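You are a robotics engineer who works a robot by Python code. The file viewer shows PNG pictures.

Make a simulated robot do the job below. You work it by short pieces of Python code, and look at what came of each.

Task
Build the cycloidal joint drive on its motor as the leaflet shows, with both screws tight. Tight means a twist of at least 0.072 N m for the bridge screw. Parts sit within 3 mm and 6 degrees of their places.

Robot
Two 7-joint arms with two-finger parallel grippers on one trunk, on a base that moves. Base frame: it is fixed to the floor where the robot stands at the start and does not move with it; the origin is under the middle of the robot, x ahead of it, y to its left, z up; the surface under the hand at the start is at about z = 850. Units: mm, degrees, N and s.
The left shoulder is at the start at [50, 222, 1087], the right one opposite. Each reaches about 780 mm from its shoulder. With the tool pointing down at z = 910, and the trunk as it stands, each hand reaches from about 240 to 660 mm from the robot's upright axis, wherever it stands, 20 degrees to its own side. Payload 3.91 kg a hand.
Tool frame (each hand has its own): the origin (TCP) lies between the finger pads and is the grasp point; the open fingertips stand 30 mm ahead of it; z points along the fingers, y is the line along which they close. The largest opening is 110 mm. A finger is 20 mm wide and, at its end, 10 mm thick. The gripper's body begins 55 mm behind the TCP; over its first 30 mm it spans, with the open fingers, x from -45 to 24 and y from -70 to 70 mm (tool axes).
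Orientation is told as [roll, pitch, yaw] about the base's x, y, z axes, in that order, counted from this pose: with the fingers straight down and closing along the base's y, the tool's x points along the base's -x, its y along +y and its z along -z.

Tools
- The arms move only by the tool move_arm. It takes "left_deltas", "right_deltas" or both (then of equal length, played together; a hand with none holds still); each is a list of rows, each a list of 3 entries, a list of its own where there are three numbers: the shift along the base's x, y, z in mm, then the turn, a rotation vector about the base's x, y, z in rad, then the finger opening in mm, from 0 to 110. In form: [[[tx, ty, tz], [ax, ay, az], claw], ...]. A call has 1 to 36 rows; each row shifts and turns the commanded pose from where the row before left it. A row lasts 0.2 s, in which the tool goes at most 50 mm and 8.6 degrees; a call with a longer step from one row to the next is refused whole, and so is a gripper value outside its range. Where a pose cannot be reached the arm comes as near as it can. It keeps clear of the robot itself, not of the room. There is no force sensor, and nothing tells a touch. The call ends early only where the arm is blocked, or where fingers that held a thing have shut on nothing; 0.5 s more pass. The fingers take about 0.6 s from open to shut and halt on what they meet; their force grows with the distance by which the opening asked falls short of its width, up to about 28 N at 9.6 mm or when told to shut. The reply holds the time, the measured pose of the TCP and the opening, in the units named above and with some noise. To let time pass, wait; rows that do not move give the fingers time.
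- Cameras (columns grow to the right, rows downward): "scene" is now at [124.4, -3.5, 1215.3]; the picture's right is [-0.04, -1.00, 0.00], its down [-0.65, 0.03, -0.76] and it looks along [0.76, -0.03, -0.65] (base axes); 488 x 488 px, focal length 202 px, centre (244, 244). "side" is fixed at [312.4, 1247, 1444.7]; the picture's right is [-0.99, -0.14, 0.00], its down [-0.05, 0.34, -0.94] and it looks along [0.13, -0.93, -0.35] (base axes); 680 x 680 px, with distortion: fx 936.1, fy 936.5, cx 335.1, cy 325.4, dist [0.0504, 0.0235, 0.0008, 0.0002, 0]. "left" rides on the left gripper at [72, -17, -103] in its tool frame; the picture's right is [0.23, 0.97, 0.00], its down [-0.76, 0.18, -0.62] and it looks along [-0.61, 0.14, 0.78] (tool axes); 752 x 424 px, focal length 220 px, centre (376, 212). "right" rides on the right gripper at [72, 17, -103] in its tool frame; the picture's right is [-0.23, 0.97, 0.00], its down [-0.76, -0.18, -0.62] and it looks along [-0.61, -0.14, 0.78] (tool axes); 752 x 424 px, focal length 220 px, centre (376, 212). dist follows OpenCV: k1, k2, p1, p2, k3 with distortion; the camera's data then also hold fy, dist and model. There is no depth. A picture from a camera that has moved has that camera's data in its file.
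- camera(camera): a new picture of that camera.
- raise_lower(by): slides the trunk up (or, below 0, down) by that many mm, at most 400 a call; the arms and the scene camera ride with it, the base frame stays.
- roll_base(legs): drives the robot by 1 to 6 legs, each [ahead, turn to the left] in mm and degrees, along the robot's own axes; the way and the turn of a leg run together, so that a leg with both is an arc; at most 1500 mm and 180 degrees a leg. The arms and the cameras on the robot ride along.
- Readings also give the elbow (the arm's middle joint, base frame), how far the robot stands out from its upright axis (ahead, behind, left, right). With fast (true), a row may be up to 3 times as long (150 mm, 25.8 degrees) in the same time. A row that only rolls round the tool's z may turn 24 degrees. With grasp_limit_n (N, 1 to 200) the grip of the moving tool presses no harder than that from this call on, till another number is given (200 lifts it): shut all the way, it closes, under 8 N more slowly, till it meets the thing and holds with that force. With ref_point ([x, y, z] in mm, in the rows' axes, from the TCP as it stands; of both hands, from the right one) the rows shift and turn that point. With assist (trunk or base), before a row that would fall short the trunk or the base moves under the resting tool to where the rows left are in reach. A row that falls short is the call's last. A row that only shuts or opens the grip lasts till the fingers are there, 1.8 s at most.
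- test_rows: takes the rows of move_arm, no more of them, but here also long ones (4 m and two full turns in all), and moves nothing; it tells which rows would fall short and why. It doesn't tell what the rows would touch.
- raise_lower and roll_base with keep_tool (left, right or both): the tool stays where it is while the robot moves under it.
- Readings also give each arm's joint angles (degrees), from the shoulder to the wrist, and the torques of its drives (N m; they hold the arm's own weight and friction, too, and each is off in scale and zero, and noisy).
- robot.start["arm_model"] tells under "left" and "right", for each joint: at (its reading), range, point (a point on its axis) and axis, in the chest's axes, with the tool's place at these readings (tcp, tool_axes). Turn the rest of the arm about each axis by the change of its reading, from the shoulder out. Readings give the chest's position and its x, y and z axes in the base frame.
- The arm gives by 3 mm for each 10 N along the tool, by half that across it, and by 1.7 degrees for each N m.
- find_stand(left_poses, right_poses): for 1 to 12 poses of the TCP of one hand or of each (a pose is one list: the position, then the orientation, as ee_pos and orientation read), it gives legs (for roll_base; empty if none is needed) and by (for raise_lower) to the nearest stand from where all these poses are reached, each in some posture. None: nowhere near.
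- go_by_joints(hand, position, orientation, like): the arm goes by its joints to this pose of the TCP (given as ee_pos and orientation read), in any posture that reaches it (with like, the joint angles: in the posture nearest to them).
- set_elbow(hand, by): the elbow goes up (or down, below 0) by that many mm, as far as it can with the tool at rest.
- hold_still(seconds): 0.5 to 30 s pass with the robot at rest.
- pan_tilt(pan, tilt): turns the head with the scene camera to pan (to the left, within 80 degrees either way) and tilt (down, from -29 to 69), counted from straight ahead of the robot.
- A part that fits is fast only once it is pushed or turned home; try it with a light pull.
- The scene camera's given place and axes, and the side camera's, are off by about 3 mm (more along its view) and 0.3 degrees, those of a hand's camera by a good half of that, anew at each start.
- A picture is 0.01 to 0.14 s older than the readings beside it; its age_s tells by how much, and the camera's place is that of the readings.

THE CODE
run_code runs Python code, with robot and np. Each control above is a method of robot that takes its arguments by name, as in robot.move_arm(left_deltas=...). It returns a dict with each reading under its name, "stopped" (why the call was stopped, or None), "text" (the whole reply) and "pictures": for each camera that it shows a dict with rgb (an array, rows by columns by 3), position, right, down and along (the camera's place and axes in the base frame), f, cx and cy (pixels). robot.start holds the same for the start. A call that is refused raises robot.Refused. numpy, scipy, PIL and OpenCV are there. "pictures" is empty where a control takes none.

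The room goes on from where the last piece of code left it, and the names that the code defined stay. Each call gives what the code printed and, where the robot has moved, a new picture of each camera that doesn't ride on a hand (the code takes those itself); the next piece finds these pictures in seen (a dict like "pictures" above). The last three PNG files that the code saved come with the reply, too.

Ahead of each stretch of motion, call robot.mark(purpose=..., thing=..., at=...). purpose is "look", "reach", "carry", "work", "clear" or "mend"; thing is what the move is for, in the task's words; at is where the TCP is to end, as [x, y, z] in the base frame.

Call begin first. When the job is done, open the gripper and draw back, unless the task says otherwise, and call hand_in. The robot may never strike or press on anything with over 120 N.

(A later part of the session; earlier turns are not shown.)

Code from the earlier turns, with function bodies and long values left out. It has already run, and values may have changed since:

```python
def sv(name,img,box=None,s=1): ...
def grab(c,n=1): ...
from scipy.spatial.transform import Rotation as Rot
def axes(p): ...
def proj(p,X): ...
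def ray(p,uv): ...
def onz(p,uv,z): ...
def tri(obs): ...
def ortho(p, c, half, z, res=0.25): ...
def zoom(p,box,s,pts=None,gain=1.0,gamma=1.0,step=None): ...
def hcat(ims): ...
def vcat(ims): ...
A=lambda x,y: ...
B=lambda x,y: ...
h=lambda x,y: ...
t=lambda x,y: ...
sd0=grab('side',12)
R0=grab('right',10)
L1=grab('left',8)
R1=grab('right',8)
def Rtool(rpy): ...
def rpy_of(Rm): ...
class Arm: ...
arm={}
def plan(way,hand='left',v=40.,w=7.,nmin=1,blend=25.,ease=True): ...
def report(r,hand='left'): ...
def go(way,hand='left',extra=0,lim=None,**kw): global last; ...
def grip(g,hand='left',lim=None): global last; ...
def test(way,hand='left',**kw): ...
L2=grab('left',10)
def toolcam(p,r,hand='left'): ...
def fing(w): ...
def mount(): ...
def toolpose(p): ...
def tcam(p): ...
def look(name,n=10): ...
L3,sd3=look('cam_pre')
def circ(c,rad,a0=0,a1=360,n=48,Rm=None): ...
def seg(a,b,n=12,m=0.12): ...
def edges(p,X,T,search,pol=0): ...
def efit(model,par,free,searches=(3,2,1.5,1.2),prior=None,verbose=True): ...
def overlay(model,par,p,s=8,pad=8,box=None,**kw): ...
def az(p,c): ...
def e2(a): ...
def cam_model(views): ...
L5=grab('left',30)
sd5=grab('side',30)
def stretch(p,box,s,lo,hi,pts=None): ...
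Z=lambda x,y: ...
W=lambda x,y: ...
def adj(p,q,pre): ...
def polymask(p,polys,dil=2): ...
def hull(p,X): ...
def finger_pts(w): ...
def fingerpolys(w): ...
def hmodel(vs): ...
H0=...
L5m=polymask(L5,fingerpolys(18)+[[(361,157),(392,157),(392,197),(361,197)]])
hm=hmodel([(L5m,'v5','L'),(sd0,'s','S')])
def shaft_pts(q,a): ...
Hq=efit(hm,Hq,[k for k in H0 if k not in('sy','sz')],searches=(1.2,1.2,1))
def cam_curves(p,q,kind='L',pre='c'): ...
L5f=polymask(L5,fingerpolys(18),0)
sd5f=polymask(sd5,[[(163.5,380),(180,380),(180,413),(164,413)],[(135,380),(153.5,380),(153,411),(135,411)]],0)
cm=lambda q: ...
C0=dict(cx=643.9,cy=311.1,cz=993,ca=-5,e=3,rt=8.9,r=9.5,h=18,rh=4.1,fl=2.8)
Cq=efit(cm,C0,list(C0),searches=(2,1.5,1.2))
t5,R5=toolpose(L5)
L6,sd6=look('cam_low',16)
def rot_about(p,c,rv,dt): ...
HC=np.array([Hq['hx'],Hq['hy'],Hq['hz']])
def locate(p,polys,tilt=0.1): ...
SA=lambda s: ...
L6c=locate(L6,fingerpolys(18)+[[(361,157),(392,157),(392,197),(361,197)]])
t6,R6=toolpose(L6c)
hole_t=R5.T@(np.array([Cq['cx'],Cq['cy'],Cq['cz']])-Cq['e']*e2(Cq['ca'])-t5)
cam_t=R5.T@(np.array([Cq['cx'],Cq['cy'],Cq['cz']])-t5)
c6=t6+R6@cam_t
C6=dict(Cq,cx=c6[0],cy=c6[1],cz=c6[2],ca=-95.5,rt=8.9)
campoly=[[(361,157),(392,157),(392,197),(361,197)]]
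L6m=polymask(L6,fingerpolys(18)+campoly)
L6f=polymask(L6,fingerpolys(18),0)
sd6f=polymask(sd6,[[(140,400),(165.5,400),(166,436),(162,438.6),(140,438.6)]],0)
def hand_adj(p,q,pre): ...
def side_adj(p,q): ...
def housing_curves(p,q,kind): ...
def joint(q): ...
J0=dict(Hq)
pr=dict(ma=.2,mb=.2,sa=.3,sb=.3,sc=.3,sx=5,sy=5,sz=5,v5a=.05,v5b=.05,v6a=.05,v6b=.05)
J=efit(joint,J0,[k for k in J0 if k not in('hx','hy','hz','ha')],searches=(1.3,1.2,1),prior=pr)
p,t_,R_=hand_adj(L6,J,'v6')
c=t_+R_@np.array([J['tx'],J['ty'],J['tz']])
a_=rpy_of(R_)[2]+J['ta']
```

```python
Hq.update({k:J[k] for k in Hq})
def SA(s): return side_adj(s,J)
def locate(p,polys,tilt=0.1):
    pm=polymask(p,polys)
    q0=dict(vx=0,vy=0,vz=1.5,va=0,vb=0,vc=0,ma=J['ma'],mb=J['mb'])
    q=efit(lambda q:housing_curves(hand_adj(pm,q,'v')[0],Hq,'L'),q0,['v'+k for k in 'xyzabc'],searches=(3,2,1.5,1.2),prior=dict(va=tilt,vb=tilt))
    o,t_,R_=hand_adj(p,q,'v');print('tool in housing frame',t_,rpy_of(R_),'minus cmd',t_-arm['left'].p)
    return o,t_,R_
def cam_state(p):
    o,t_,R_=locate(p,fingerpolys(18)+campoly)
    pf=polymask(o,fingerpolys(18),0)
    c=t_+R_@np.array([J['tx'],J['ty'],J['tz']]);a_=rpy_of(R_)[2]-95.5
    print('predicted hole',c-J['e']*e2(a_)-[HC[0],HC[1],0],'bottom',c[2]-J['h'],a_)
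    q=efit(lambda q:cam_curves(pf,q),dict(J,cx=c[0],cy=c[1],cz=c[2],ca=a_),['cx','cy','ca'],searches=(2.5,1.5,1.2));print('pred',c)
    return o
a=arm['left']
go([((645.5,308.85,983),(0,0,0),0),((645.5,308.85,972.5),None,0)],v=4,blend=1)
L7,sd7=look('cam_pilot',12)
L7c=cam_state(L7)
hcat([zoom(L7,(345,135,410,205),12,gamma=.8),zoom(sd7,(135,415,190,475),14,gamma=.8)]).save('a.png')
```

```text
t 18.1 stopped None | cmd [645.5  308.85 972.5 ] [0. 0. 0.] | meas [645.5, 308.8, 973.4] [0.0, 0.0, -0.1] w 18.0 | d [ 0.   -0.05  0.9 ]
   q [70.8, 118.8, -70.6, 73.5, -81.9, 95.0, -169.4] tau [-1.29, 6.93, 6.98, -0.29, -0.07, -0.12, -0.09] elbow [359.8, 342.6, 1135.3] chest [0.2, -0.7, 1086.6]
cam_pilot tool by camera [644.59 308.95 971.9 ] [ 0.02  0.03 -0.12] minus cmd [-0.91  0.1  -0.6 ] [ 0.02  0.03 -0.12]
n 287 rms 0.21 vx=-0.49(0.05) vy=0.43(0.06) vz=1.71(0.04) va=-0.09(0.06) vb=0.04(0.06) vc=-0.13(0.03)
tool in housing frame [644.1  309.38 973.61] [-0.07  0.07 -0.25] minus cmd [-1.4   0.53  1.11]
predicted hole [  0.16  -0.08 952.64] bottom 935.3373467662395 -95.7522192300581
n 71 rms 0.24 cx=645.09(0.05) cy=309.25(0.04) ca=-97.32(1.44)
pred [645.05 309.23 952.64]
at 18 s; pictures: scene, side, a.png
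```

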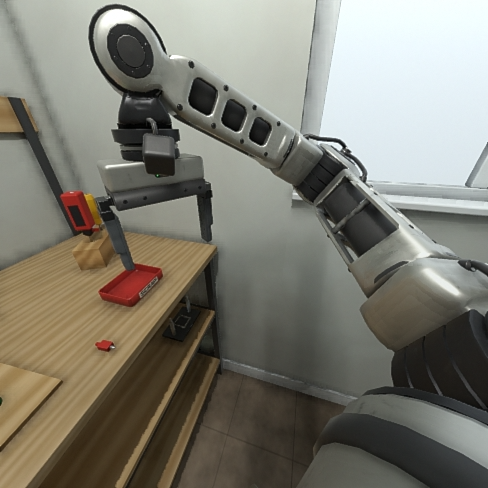

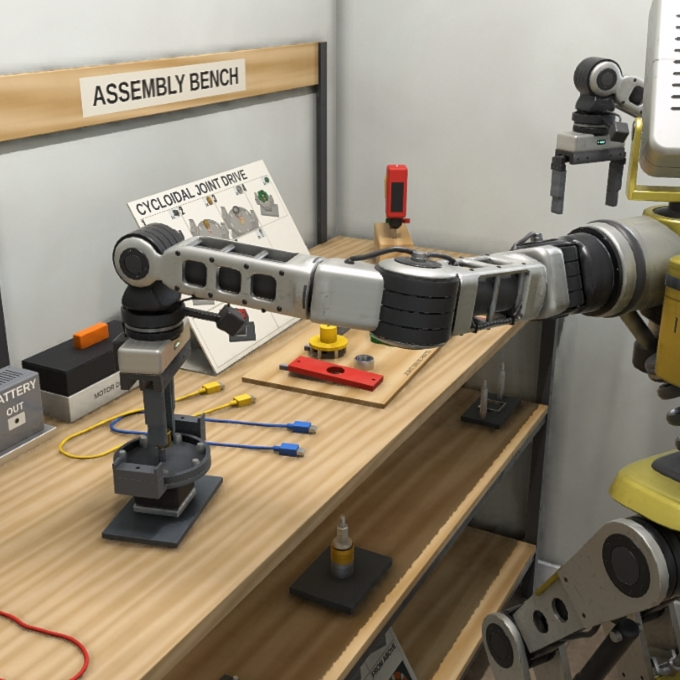

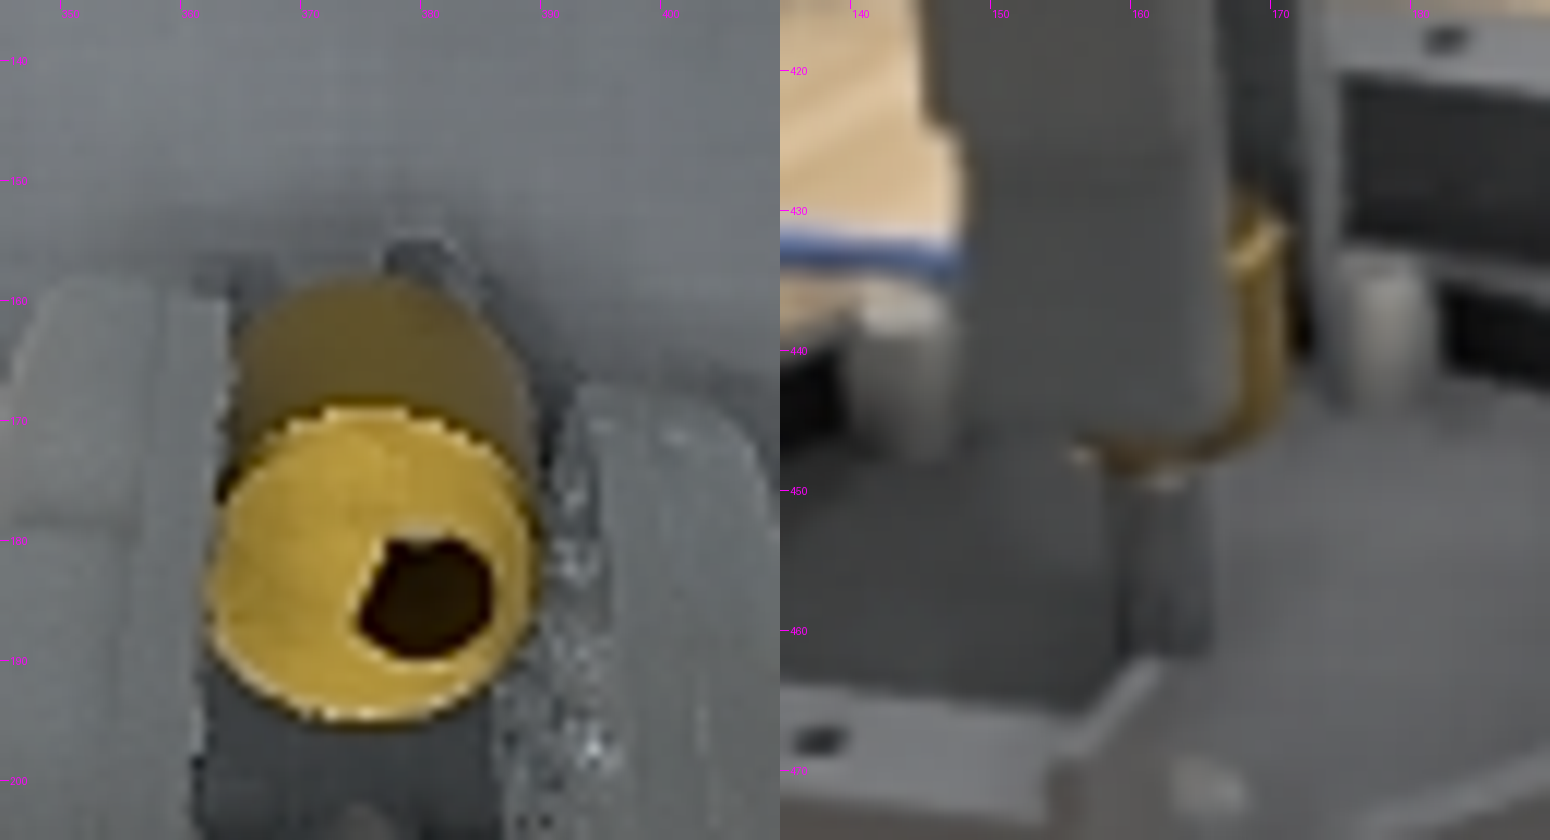

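```python
robot.mark(purpose='work',thing='eccentric cam',at=[645.4,309,952])
go([((645.4,308.95,964),(0,0,0.6),0)],v=4)
L8,sd8=look('cam_in',8)
L8c=cam_state(L8)
hcat([zoom(L8,(345,135,410,205),12,gamma=.8),zoom(sd8,(135,415,190,475),14,gamma=.8)]).save('a.png')
```

```text
t 19.4 stopped None | cmd [645.4  308.95 964.  ] [0.  0.  0.6] | meas [645.3, 307.8, 964.9] [0.0, 0.0, 0.5] w 18.0 | d [-0.1  -1.15  0.9 ]
   q [71.2, 118.9, -72.3, 73.9, -81.6, 93.5, -168.8] tau [-1.19, 6.66, 7.43, -0.14, -0.11, -0.11, -0.05] elbow [361.8, 343.0, 1134.9] chest [0.2, -0.7, 1086.6]
cam_in tool by camera [644.91 309.22 963.8 ] [-0.01  0.02  0.54] minus cmd [-0.49  0.27 -0.2 ] [-0.01  0.02 -0.06]
n 286 rms 0.21 vx=-0.72(0.04) vy=0.15(0.04) vz=1.25(0.04) va=-0.03(0.05) vb=0.02(0.05) vc=-0.26(0.03)
tool in housing frame [644.19 309.37 965.05] [-0.04  0.04  0.28] minus cmd [-1.21  0.42  1.05]
predicted hole [  0.23  -0.06 944.09] bottom 926.782942582304 -95.21863947413307
n 71 rms 0.17 cx=645.19(0.04) cy=309.23(0.03) ca=-95.54(0.96)
pred [645.15 309.24 944.09]
at 19 s; pictures: scene, side, a.png
```

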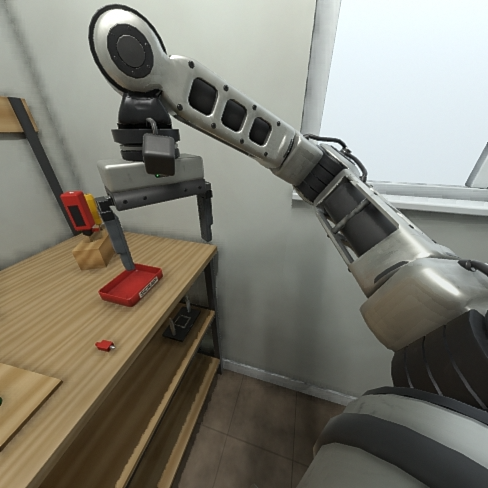

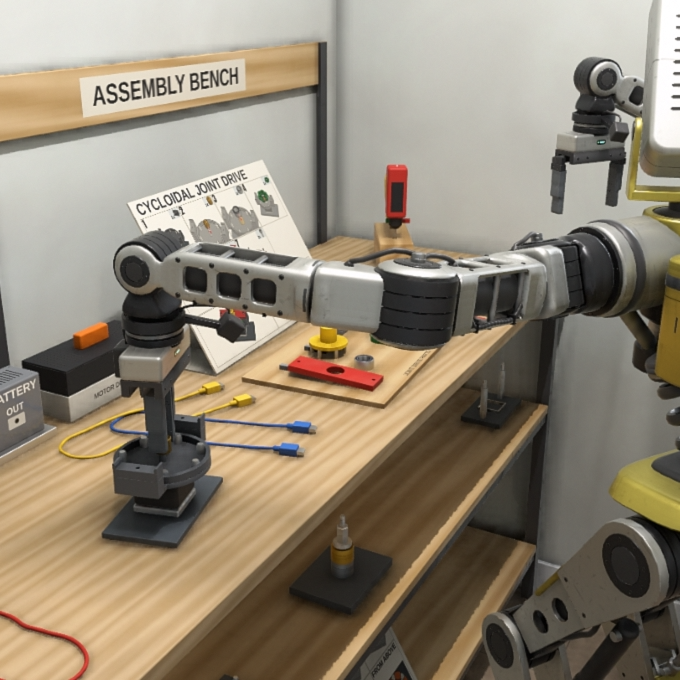

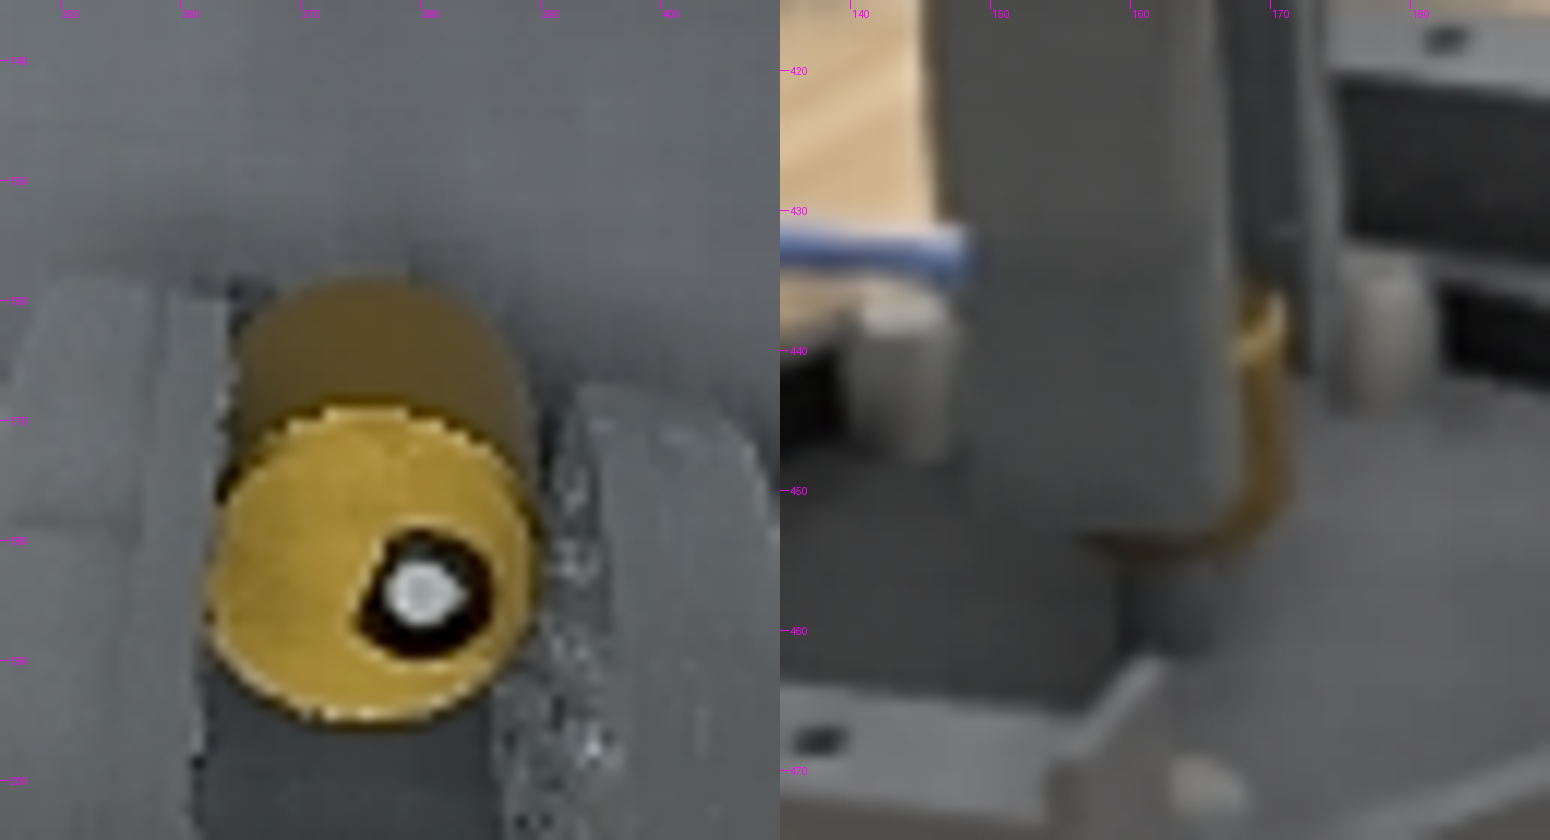

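```python
go([((645.3,308.95,947),None,0)],v=5,extra=1)
L9,sd9=look('cam_home',8)
L9c=cam_state(L9)
hcat([zoom(L9,(345,135,410,205),12,gamma=.8),zoom(sd9,(135,415,190,475),14,gamma=.8)]).save('a.png')
```

```text
t 20.9 stopped None | cmd [645.3  308.95 947.  ] [0.  0.  0.6] | meas [645.1, 308.7, 953.4] [0.0, -0.3, 0.5] w 18.0 | d [-0.2  -0.25  6.4 ]
   q [71.7, 119.0, -74.9, 74.4, -81.3, 91.1, -168.7] tau [-2.7, 4.45, 2.72, 0.4, 0.07, 0.13, -0.05] elbow [360.8, 345.0, 1133.2] chest [-1.0, -1.3, 1086.7]
cam_home tool by camera [643.95 309.7  952.78] [ 0.07 -0.34  0.56] minus cmd [-1.35  0.75  5.78] [ 0.08 -0.34 -0.04]
n 286 rms 0.18 vx=-0.02(0.03) vy=-0.36(0.03) vz=1.56(0.03) va=-0.12(0.04) vb=0.04(0.05) vc=-0.19(0.03)
tool in housing frame [643.92 309.35 954.34] [-0.05 -0.3   0.38] minus cmd [-1.38  0.4   7.34]
predicted hole [  0.09  -0.09 933.38] bottom 916.0728058429894 -95.1240903455629
n 60 rms 0.25 cx=645.15(0.05) cy=309.21(0.05) ca=-97.31(1.66)
pred [645.01 309.21 933.38]
at 21 s; pictures: scene, side, a.png
```

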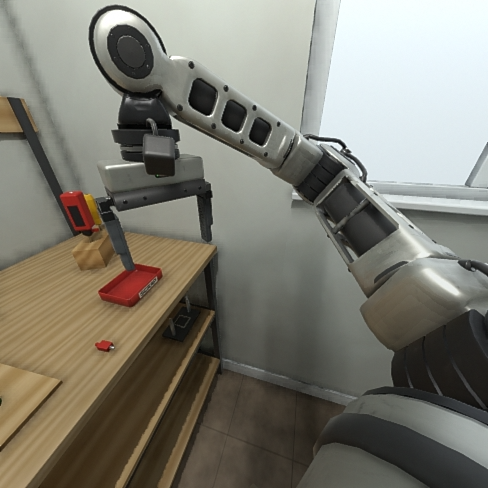

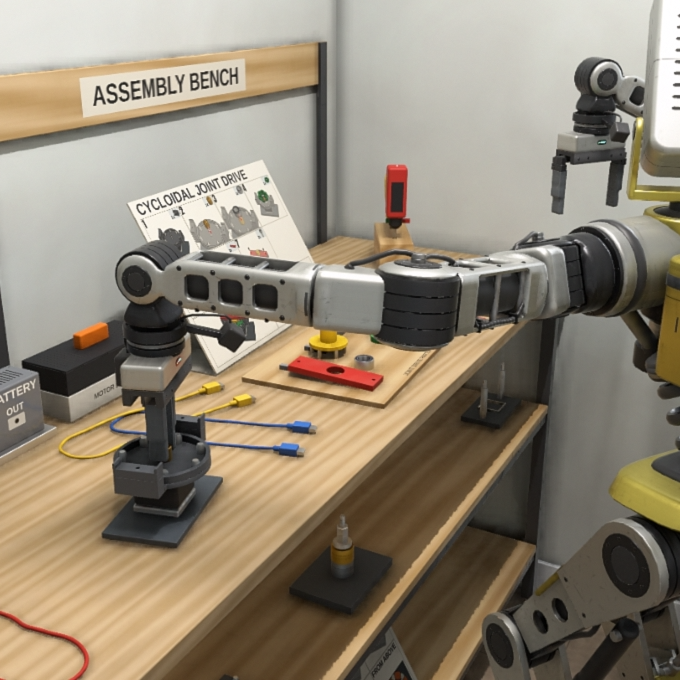

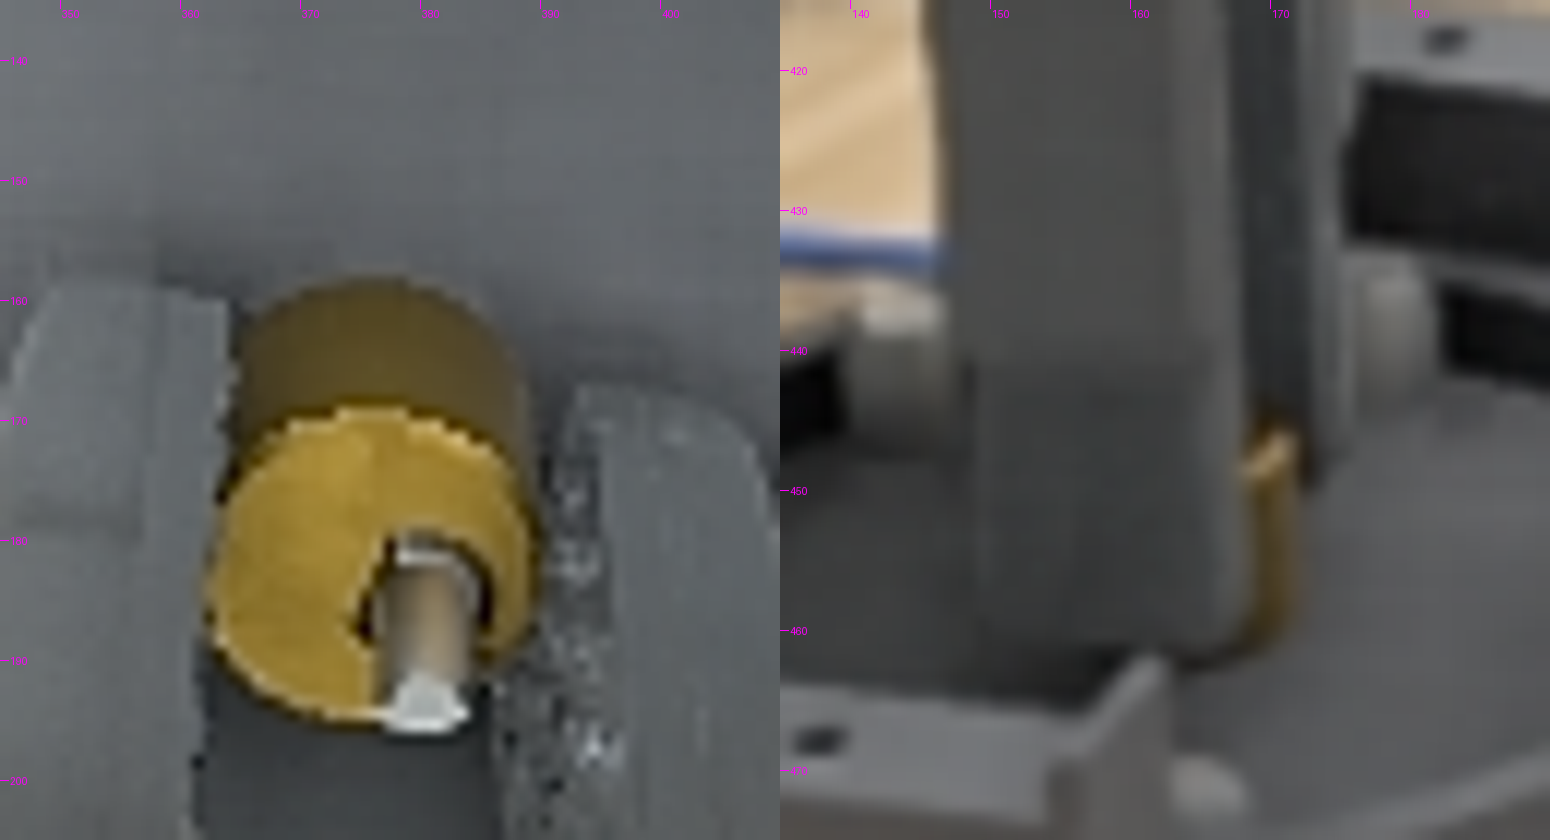

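```python
go([((645.3,308.95,955.3),None,0)],v=5)
L10,sd10=look('cam_pull',8)
L10c=cam_state(L10)
hcat([zoom(L10,(345,135,410,205),12,gamma=.8),zoom(sd10,(135,415,190,475),14,gamma=.8)]).save('a.png')
```

```text
t 22.0 stopped None | cmd [645.3  308.95 955.3 ] [0.  0.  0.6] | meas [644.8, 309.0, 955.2] [0.0, 0.0, 0.4] w 18.0 | d [-0.5   0.05 -0.1 ]
   q [71.2, 119.0, -74.0, 74.3, -81.2, 91.9, -168.7] tau [-2.43, 6.98, 7.58, -0.93, -0.09, -0.02, -0.06] elbow [360.1, 342.7, 1131.3] chest [1.3, -0.6, 1086.0]
cam_pull tool by camera [644.01 309.12 955.79] [ 0.08 -0.03  0.48] minus cmd [-1.29  0.17  0.49] [ 0.08 -0.03 -0.12]
n 284 rms 0.21 vx=0.10(0.03) vy=0.26(0.04) vz=0.90(0.03) va=-0.16(0.05) vb=0.04(0.05) vc=-0.23(0.03)
tool in housing frame [644.11 309.38 956.69] [-0.08  0.01  0.25] minus cmd [-1.19  0.43  1.39]
predicted hole [  0.17  -0.07 935.73] bottom 918.4204502083883 -95.24604188942145
n 67 rms 0.31 cx=645.18(0.06) cy=309.31(0.06) ca=-99.53(2.49)
pred [645.09 309.23 935.73]
at 22 s; pictures: scene, side, a.png
```

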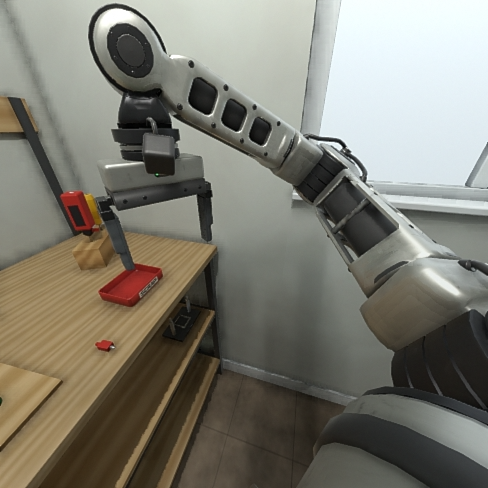

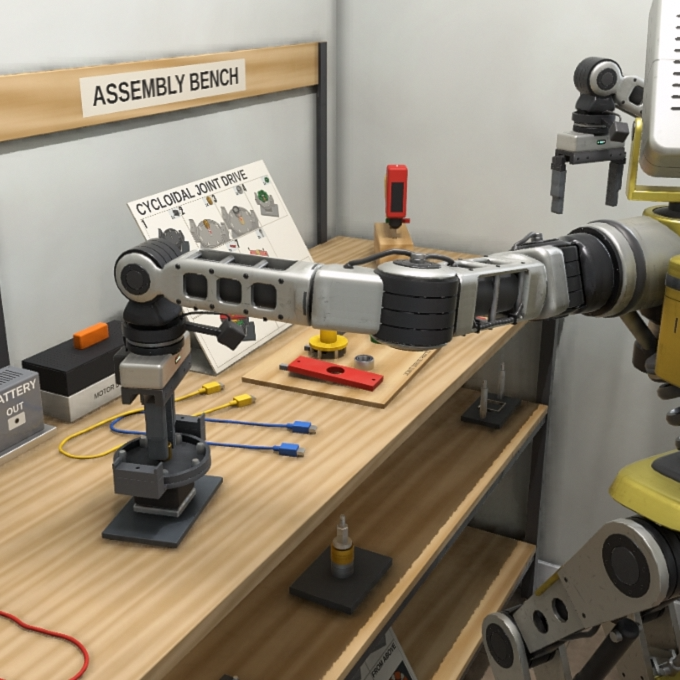

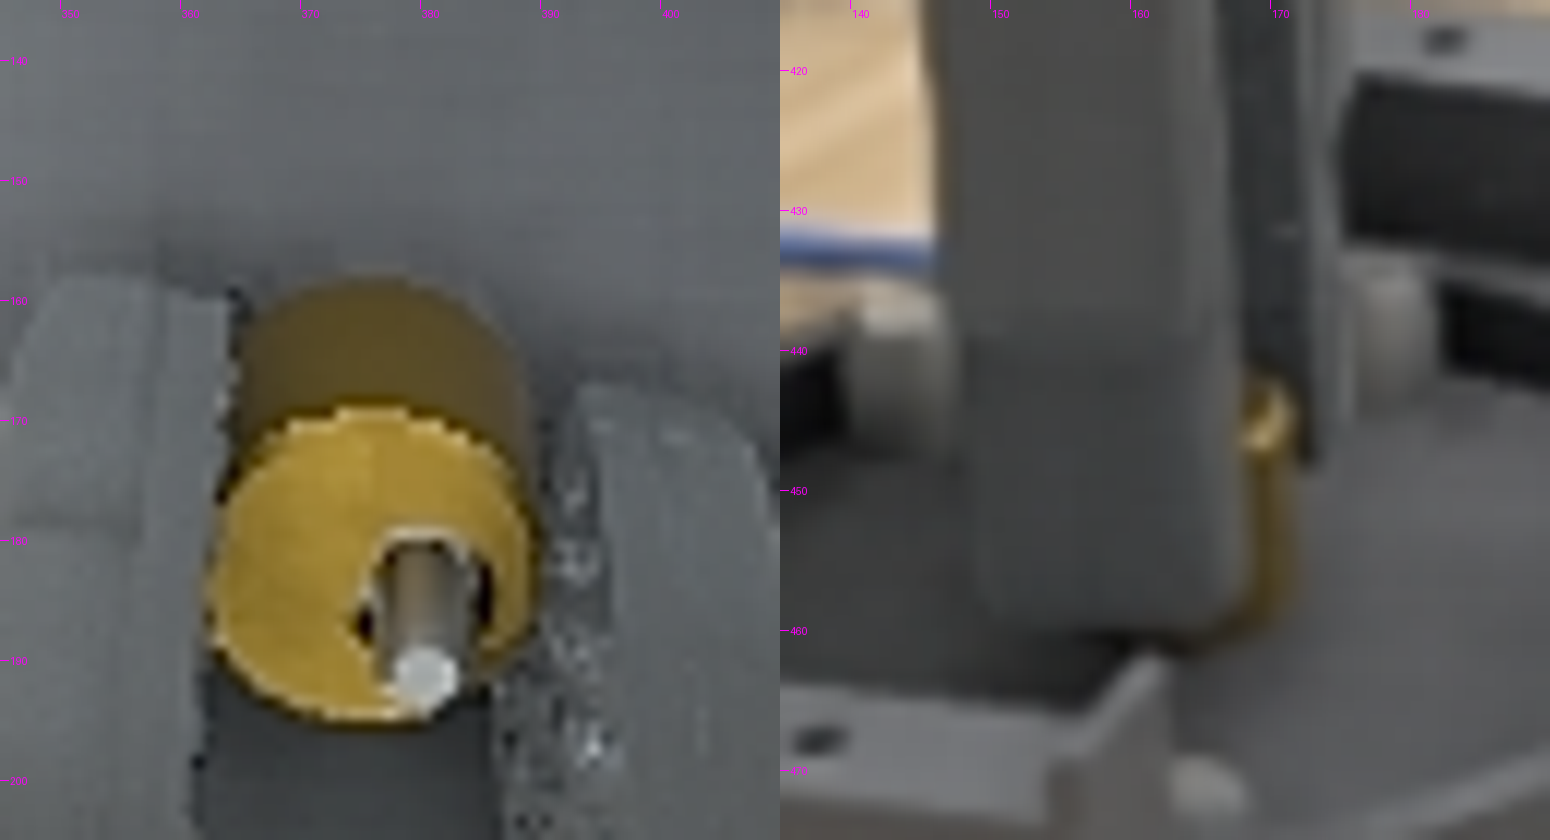

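```python
go([((645.4,308.95,971.5),None,0)],v=8)
go([((645.3,308.95,942),None,0)],v=6,extra=1)
L11,sd11=look('cam_home2',8)
L11c=cam_state(L11)
go([((645.3,308.95,953.7),None,0)],v=5)
L12,sd12=look('cam_pull2',8)
L12c=cam_state(L12)
hcat([zoom(L9,(355,150,400,205),12,gamma=.8),zoom(L11,(355,150,400,205),12,gamma=.8),zoom(L12,(355,150,400,205),12,gamma=.8)]).save('a.png')
```

```text
t 23.5 stopped None | cmd [645.4  308.95 971.5 ] [0.  0.  0.6] | meas [645.4, 309.4, 972.3] [0.0, 0.1, 0.4] w 18.0 | d [0.   0.45 0.8 ]
   q [70.0, 118.8, -70.5, 73.4, -81.4, 94.4, -169.0] tau [-2.39, 7.83, 7.65, -0.74, -0.06, 0.02, 0.01] elbow [361.0, 343.2, 1137.0] chest [1.4, -0.6, 1086.1]
t 25.3 stopped None | cmd [645.3  308.95 942.  ] [0.  0.  0.6] | meas [644.5, 309.6, 948.8] [-0.1, -0.4, 0.6] w 18.0 | d [-0.8   0.65  6.8 ]
   q [71.0, 119.2, -75.6, 74.7, -80.5, 89.8, -168.5] tau [-3.67, 3.66, 2.46, 0.12, 0.07, 0.02, 0.04] elbow [356.5, 344.7, 1132.5] chest [-1.8, -1.5, 1087.0]
cam_home2 tool by camera [644.06 309.46 948.9 ] [ 0.08 -0.43  0.75] minus cmd [-1.24  0.51  6.9 ] [ 0.08 -0.43  0.15]
n 285 rms 0.21 vx=-0.40(0.03) vy=-0.14(0.03) vz=0.99(0.03) va=-0.15(0.05) vb=-0.02(0.05) vc=-0.23(0.03)
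tool in housing frame [643.66 309.32 949.89] [-0.07 -0.45  0.52] minus cmd [-1.64  0.37  7.89]
predicted hole [ -0.13  -0.13 928.94] bottom 911.631617076681 -94.9827573481915
n 35 rms 0.47 cx=643.95(0.40) cy=309.66(0.21) ca=-75.30(10.30)
pred [644.8  309.18 928.94]
t 26.5 stopped None | cmd [645.3  308.95 953.7 ] [0.  0.  0.6] | meas [644.6, 308.1, 952.0] [0.0, 0.2, 0.7] w 18.0 | d [-0.7  -0.85 -1.7 ]
   q [70.3, 118.9, -74.3, 74.2, -80.4, 91.2, -168.6] tau [-2.1, 7.47, 8.61, -0.9, -0.23, -0.36, -0.09] elbow [358.0, 341.9, 1134.3] chest [0.7, -0.0, 1087.0]
cam_pull2 tool by camera [644.85 309.03 952.36] [0.05 0.3  0.7 ] minus cmd [-0.45  0.08 -1.34] [0.04 0.3  0.1 ]
n 286 rms 0.19 vx=-0.71(0.03) vy=0.25(0.03) vz=1.35(0.03) va=-0.10(0.04) vb=-0.02(0.05) vc=-0.20(0.03)
tool in housing frame [644.14 309.27 953.71] [-0.06  0.29  0.5 ] minus cmd [-1.16  0.32  0.01]
predicted hole [  0.08  -0.17 932.74] bottom 915.4391883063674 -94.99817835471934
n 35 rms 0.42 cx=646.93(0.22) cy=309.55(0.16) ca=-57.88(4.86)
pred [645.01 309.13 932.74]
at 27 s; pictures: scene, side, a.png
```

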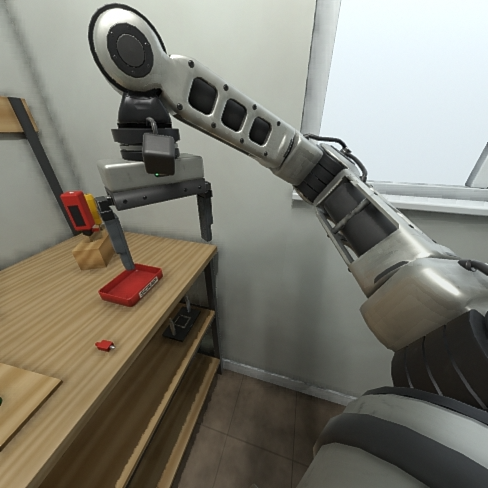

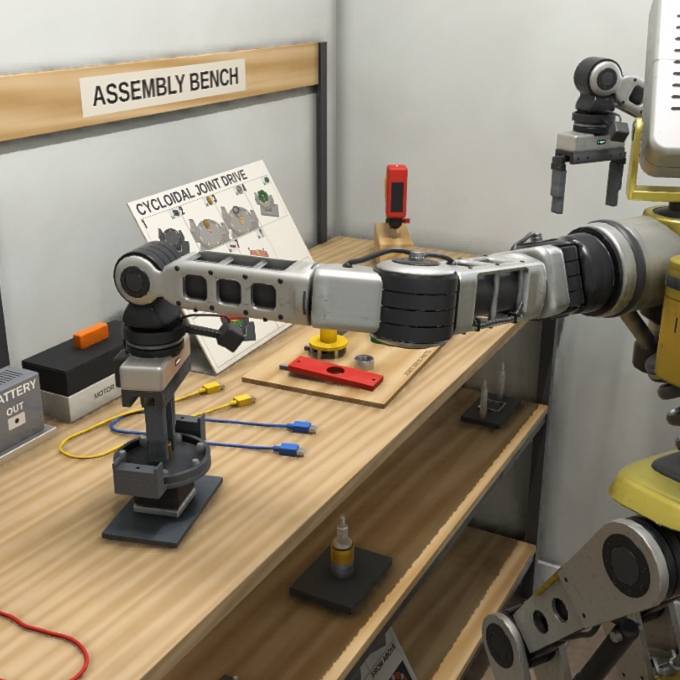

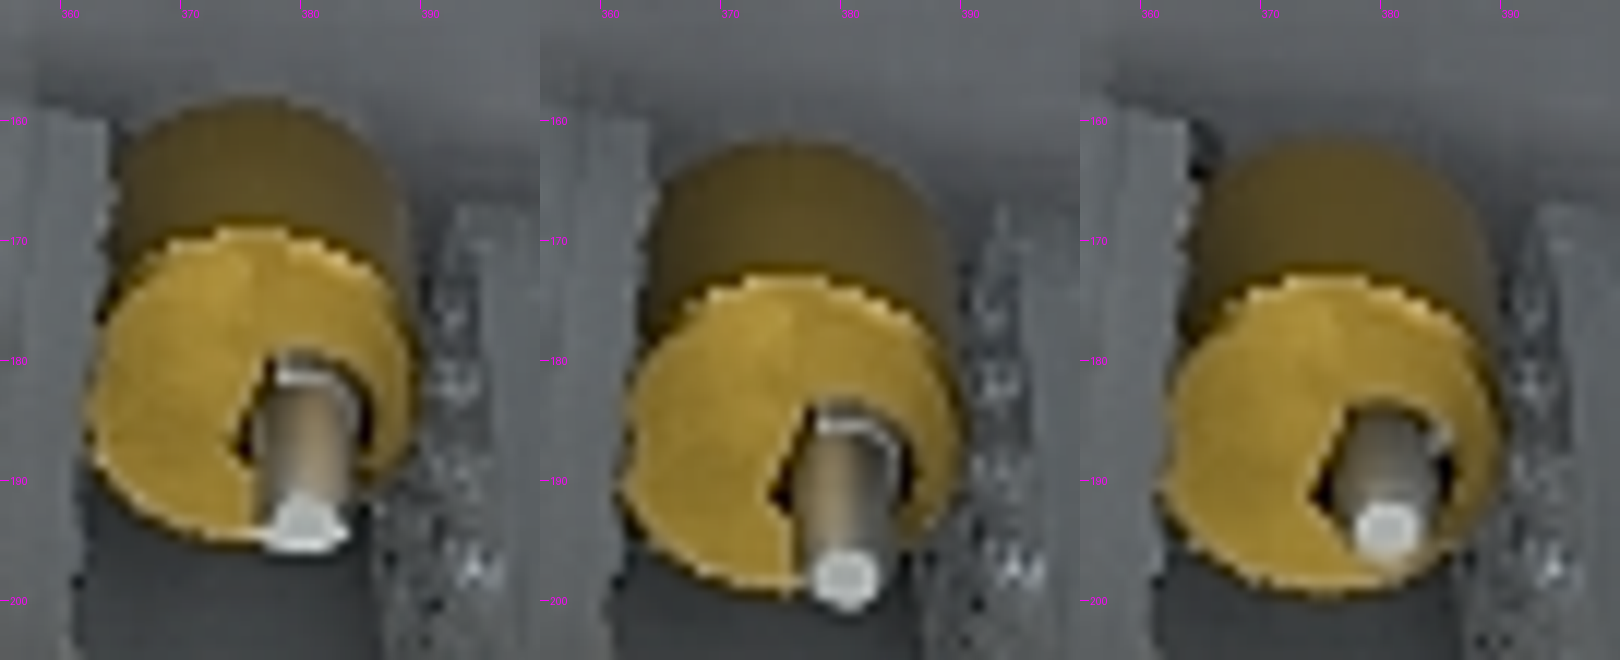

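```python
go([((645.3,308.95,944),None,0),((645.3,308.95,948.3),None,0)],v=4,blend=0)
L13,sd13=look('cam_seat',8)
o=locate(L13,fingerpolys(18)+[[(361,157),(392,157),(392,202),(361,202)]])
robot.mark(purpose='clear',thing='eccentric cam',at=[645,309,1010])
grip(32)
L14,sd14=look('cam_free',8)
L14c,t14,R14=locate(L14,fingerpolys(32)+[[(361,157),(392,157),(392,202),(361,202)]])
q=efit(lambda q:cam_curves(L14c,q)[:4],dict(J,cx=645,cy=309.2,cz=933.4,ca=-95.5),['cx','cy'],searches=(2.5,1.5,1.2))
hcat([zoom(L13,(345,145,410,210),12,gamma=.8),zoom(L14,(345,145,410,210),12,gamma=.8)]).save('a.png')
# bearing from earlier pictures
hcat([ortho(p,(456.4,-132.2),25,875.5,0.125) for p in [R0,L1,L2,L3]]).save('b.png')
hcat([ortho(p,(420.7,-271.3),55,869,0.2) for p in [R0,L1,R1]]).save('c.png')
```

```text
t 27.9 stopped None | cmd [645.3  308.95 948.3 ] [0.  0.  0.6] | meas [644.3, 308.9, 948.1] [0.0, -0.1, 0.8] w 18.0 | d [-1.   -0.05 -0.2 ]
   q [72.6, 118.9, -75.7, 74.7, -81.6, 91.0, -168.4] tau [-2.5, 5.57, 7.61, -0.87, 0.02, 0.04, -0.07] elbow [359.9, 344.7, 1130.2] chest [0.6, -0.1, 1087.4]
cam_seat tool by camera [643.87 309.3  948.46] [ 0.03 -0.02  0.55] minus cmd [-1.43  0.35  0.16] [ 0.03 -0.02 -0.05]
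n 285 rms 0.19 vx=-0.00(0.03) vy=-0.04(0.03) vz=1.41(0.03) va=-0.11(0.04) vb=-0.13(0.05) vc=-0.06(0.03)
tool in housing frame [643.87 309.26 949.88] [-0.09 -0.15  0.49] minus cmd [-1.43  0.31  1.58]
t 28.5 stopped None | cmd [645.3  308.95 948.3 ] [0.  0.  0.6] | meas [644.0, 308.7, 947.2] [0.0, 0.0, 0.7] w 32.0 | d [-1.3  -0.25 -1.1 ]
   q [72.6, 118.9, -75.9, 74.8, -81.6, 90.9, -168.3] tau [-1.47, 6.76, 7.28, -0.57, -0.05, -0.02, -0.05] elbow [359.9, 344.7, 1130.2] chest [0.8, -0.0, 1087.4]
cam_free tool by camera [644.1  309.78 948.17] [0.06 0.06 0.64] minus cmd [-1.2   0.83 -0.13] [0.06 0.07 0.04]
n 279 rms 0.20 vx=-0.25(0.03) vy=-0.74(0.03) vz=0.70(0.04) va=-0.14(0.05) vb=-0.08(0.05) vc=-0.21(0.03)
tool in housing frame [643.84 309.04 948.87] [-0.08 -0.01  0.44] minus cmd [-1.46  0.09  0.57]
n 57 rms 0.25 cx=645.30(0.06) cy=309.05(0.05)
at 29 s; pictures: scene, side, a.png, b.png, c.png
```

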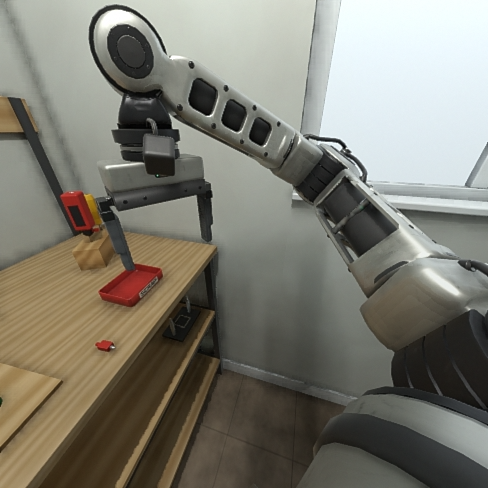

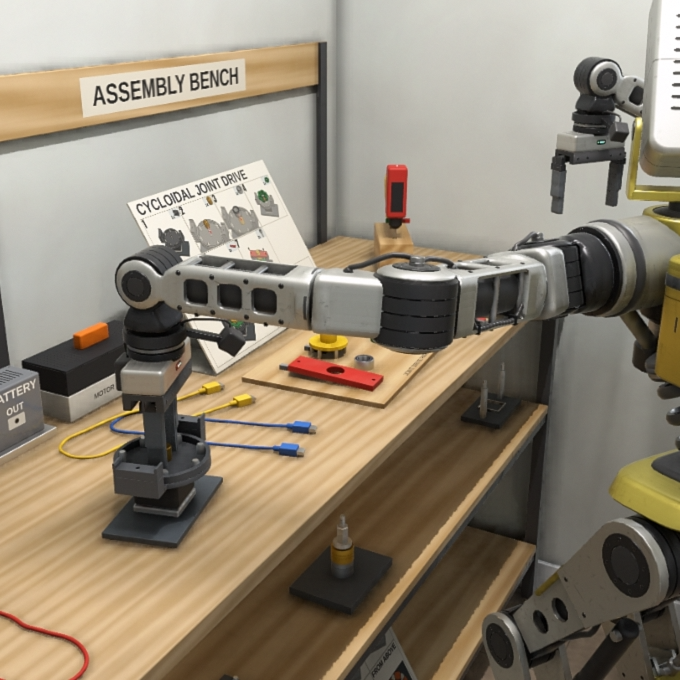

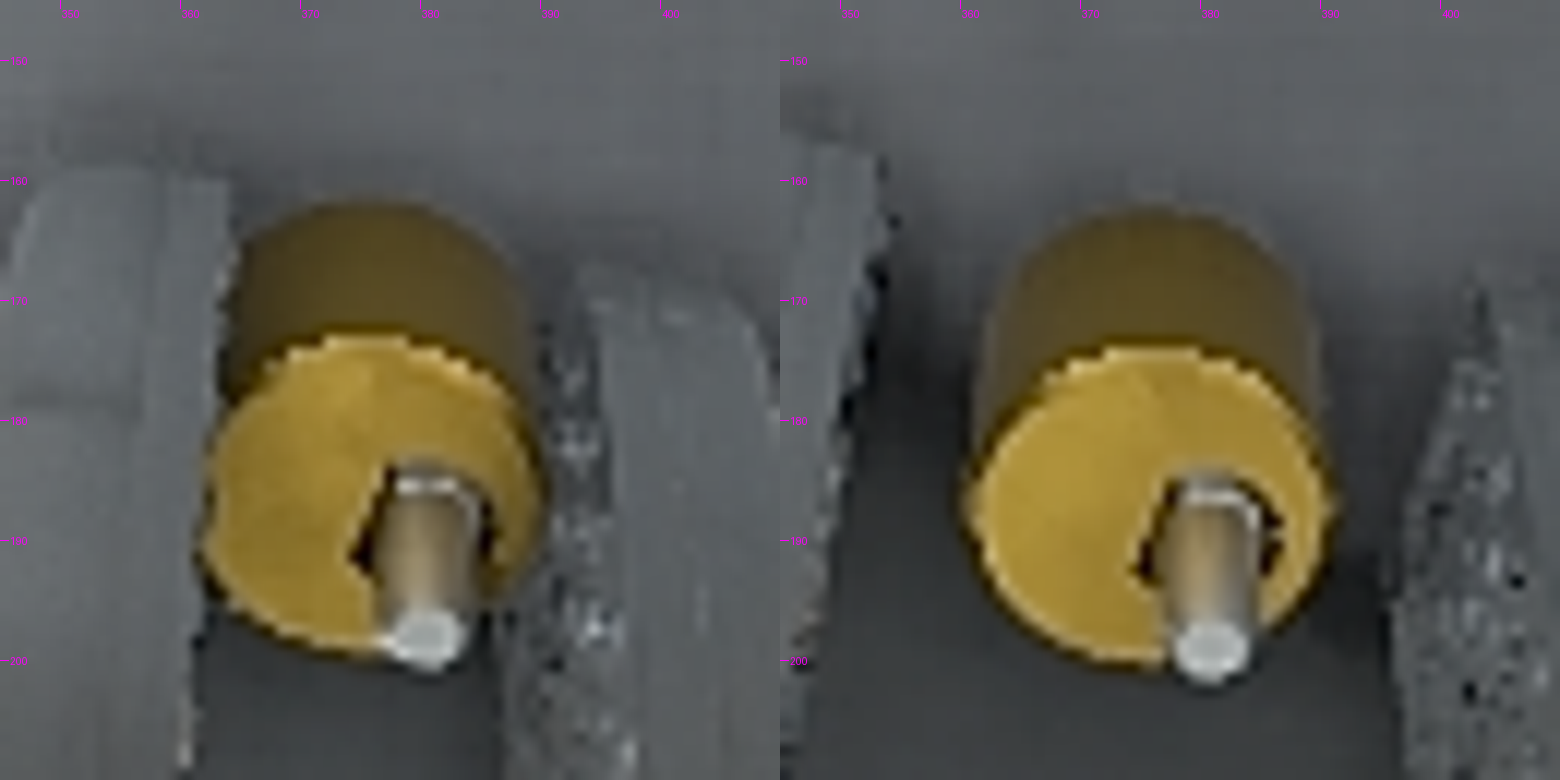

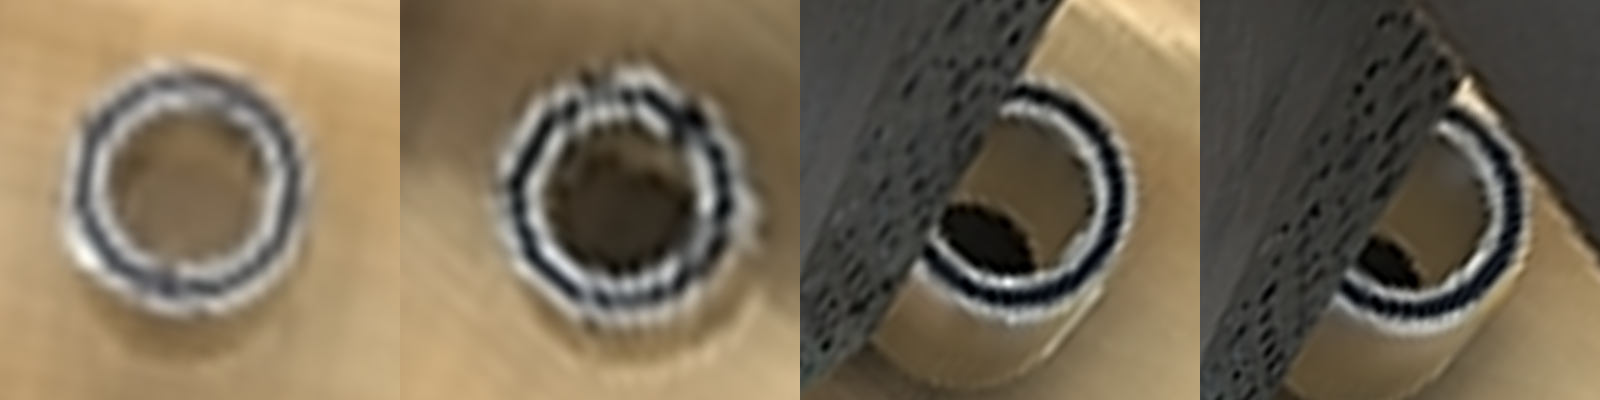

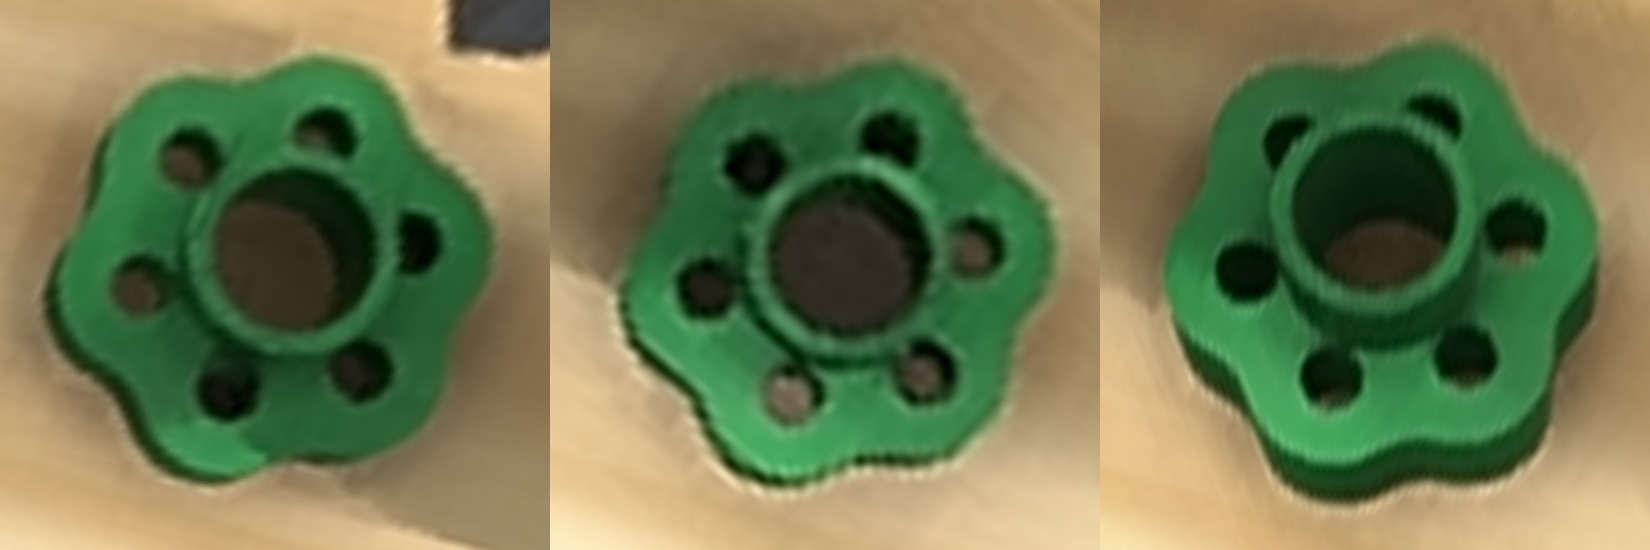

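```python
robot.mark(purpose='reach',thing='bearing',at=[456.7,-132.7,896.5])
way=[((645.3,309,1005),(0,0,3),36),((470,-100,985),(0,0,20),43),((456.7,-132.7,950),None,43),((456.7,-132.7,896.5),None,43)]
test(way,blend=22)
go(way,blend=22)
L15,sd15=look('brg_pre',10)
sv('a.png',L15['rgb'],s=2)
hcat([zoom(L15,(325,130,435,230),8,proj(tcam(L15),circ((-1,-.1,21),16)[0])),zoom(sd15,(130,420,200,480),12,gamma=.8)]).save('b.png')
```

```text
18 every row is in reach
t 32.5 stopped None | cmd [ 456.7 -132.7  896.5] [ 0.  0. 20.] | meas [456.2, -130.1, 895.5] [-0.1, 0.1, 20.2] w 40.9 | d [-0.5  2.6 -1. ]
   q [63.1, 67.7, -58.8, 119.0, -95.8, 99.9, -57.6] tau [8.59, 5.35, 7.4, 1.17, -0.04, -0.14, -0.06] elbow [495.8, 151.9, 1036.5] chest [0.8, -0.0, 1086.6]
brg_pre tool by camera [ 454.78 -130.62  895.05] [ 0.08  0.16 20.14] minus cmd [-1.92  2.08 -1.45] [0.02 0.18 0.14]
at 33 s; pictures: scene, side, a.png, b.png
```

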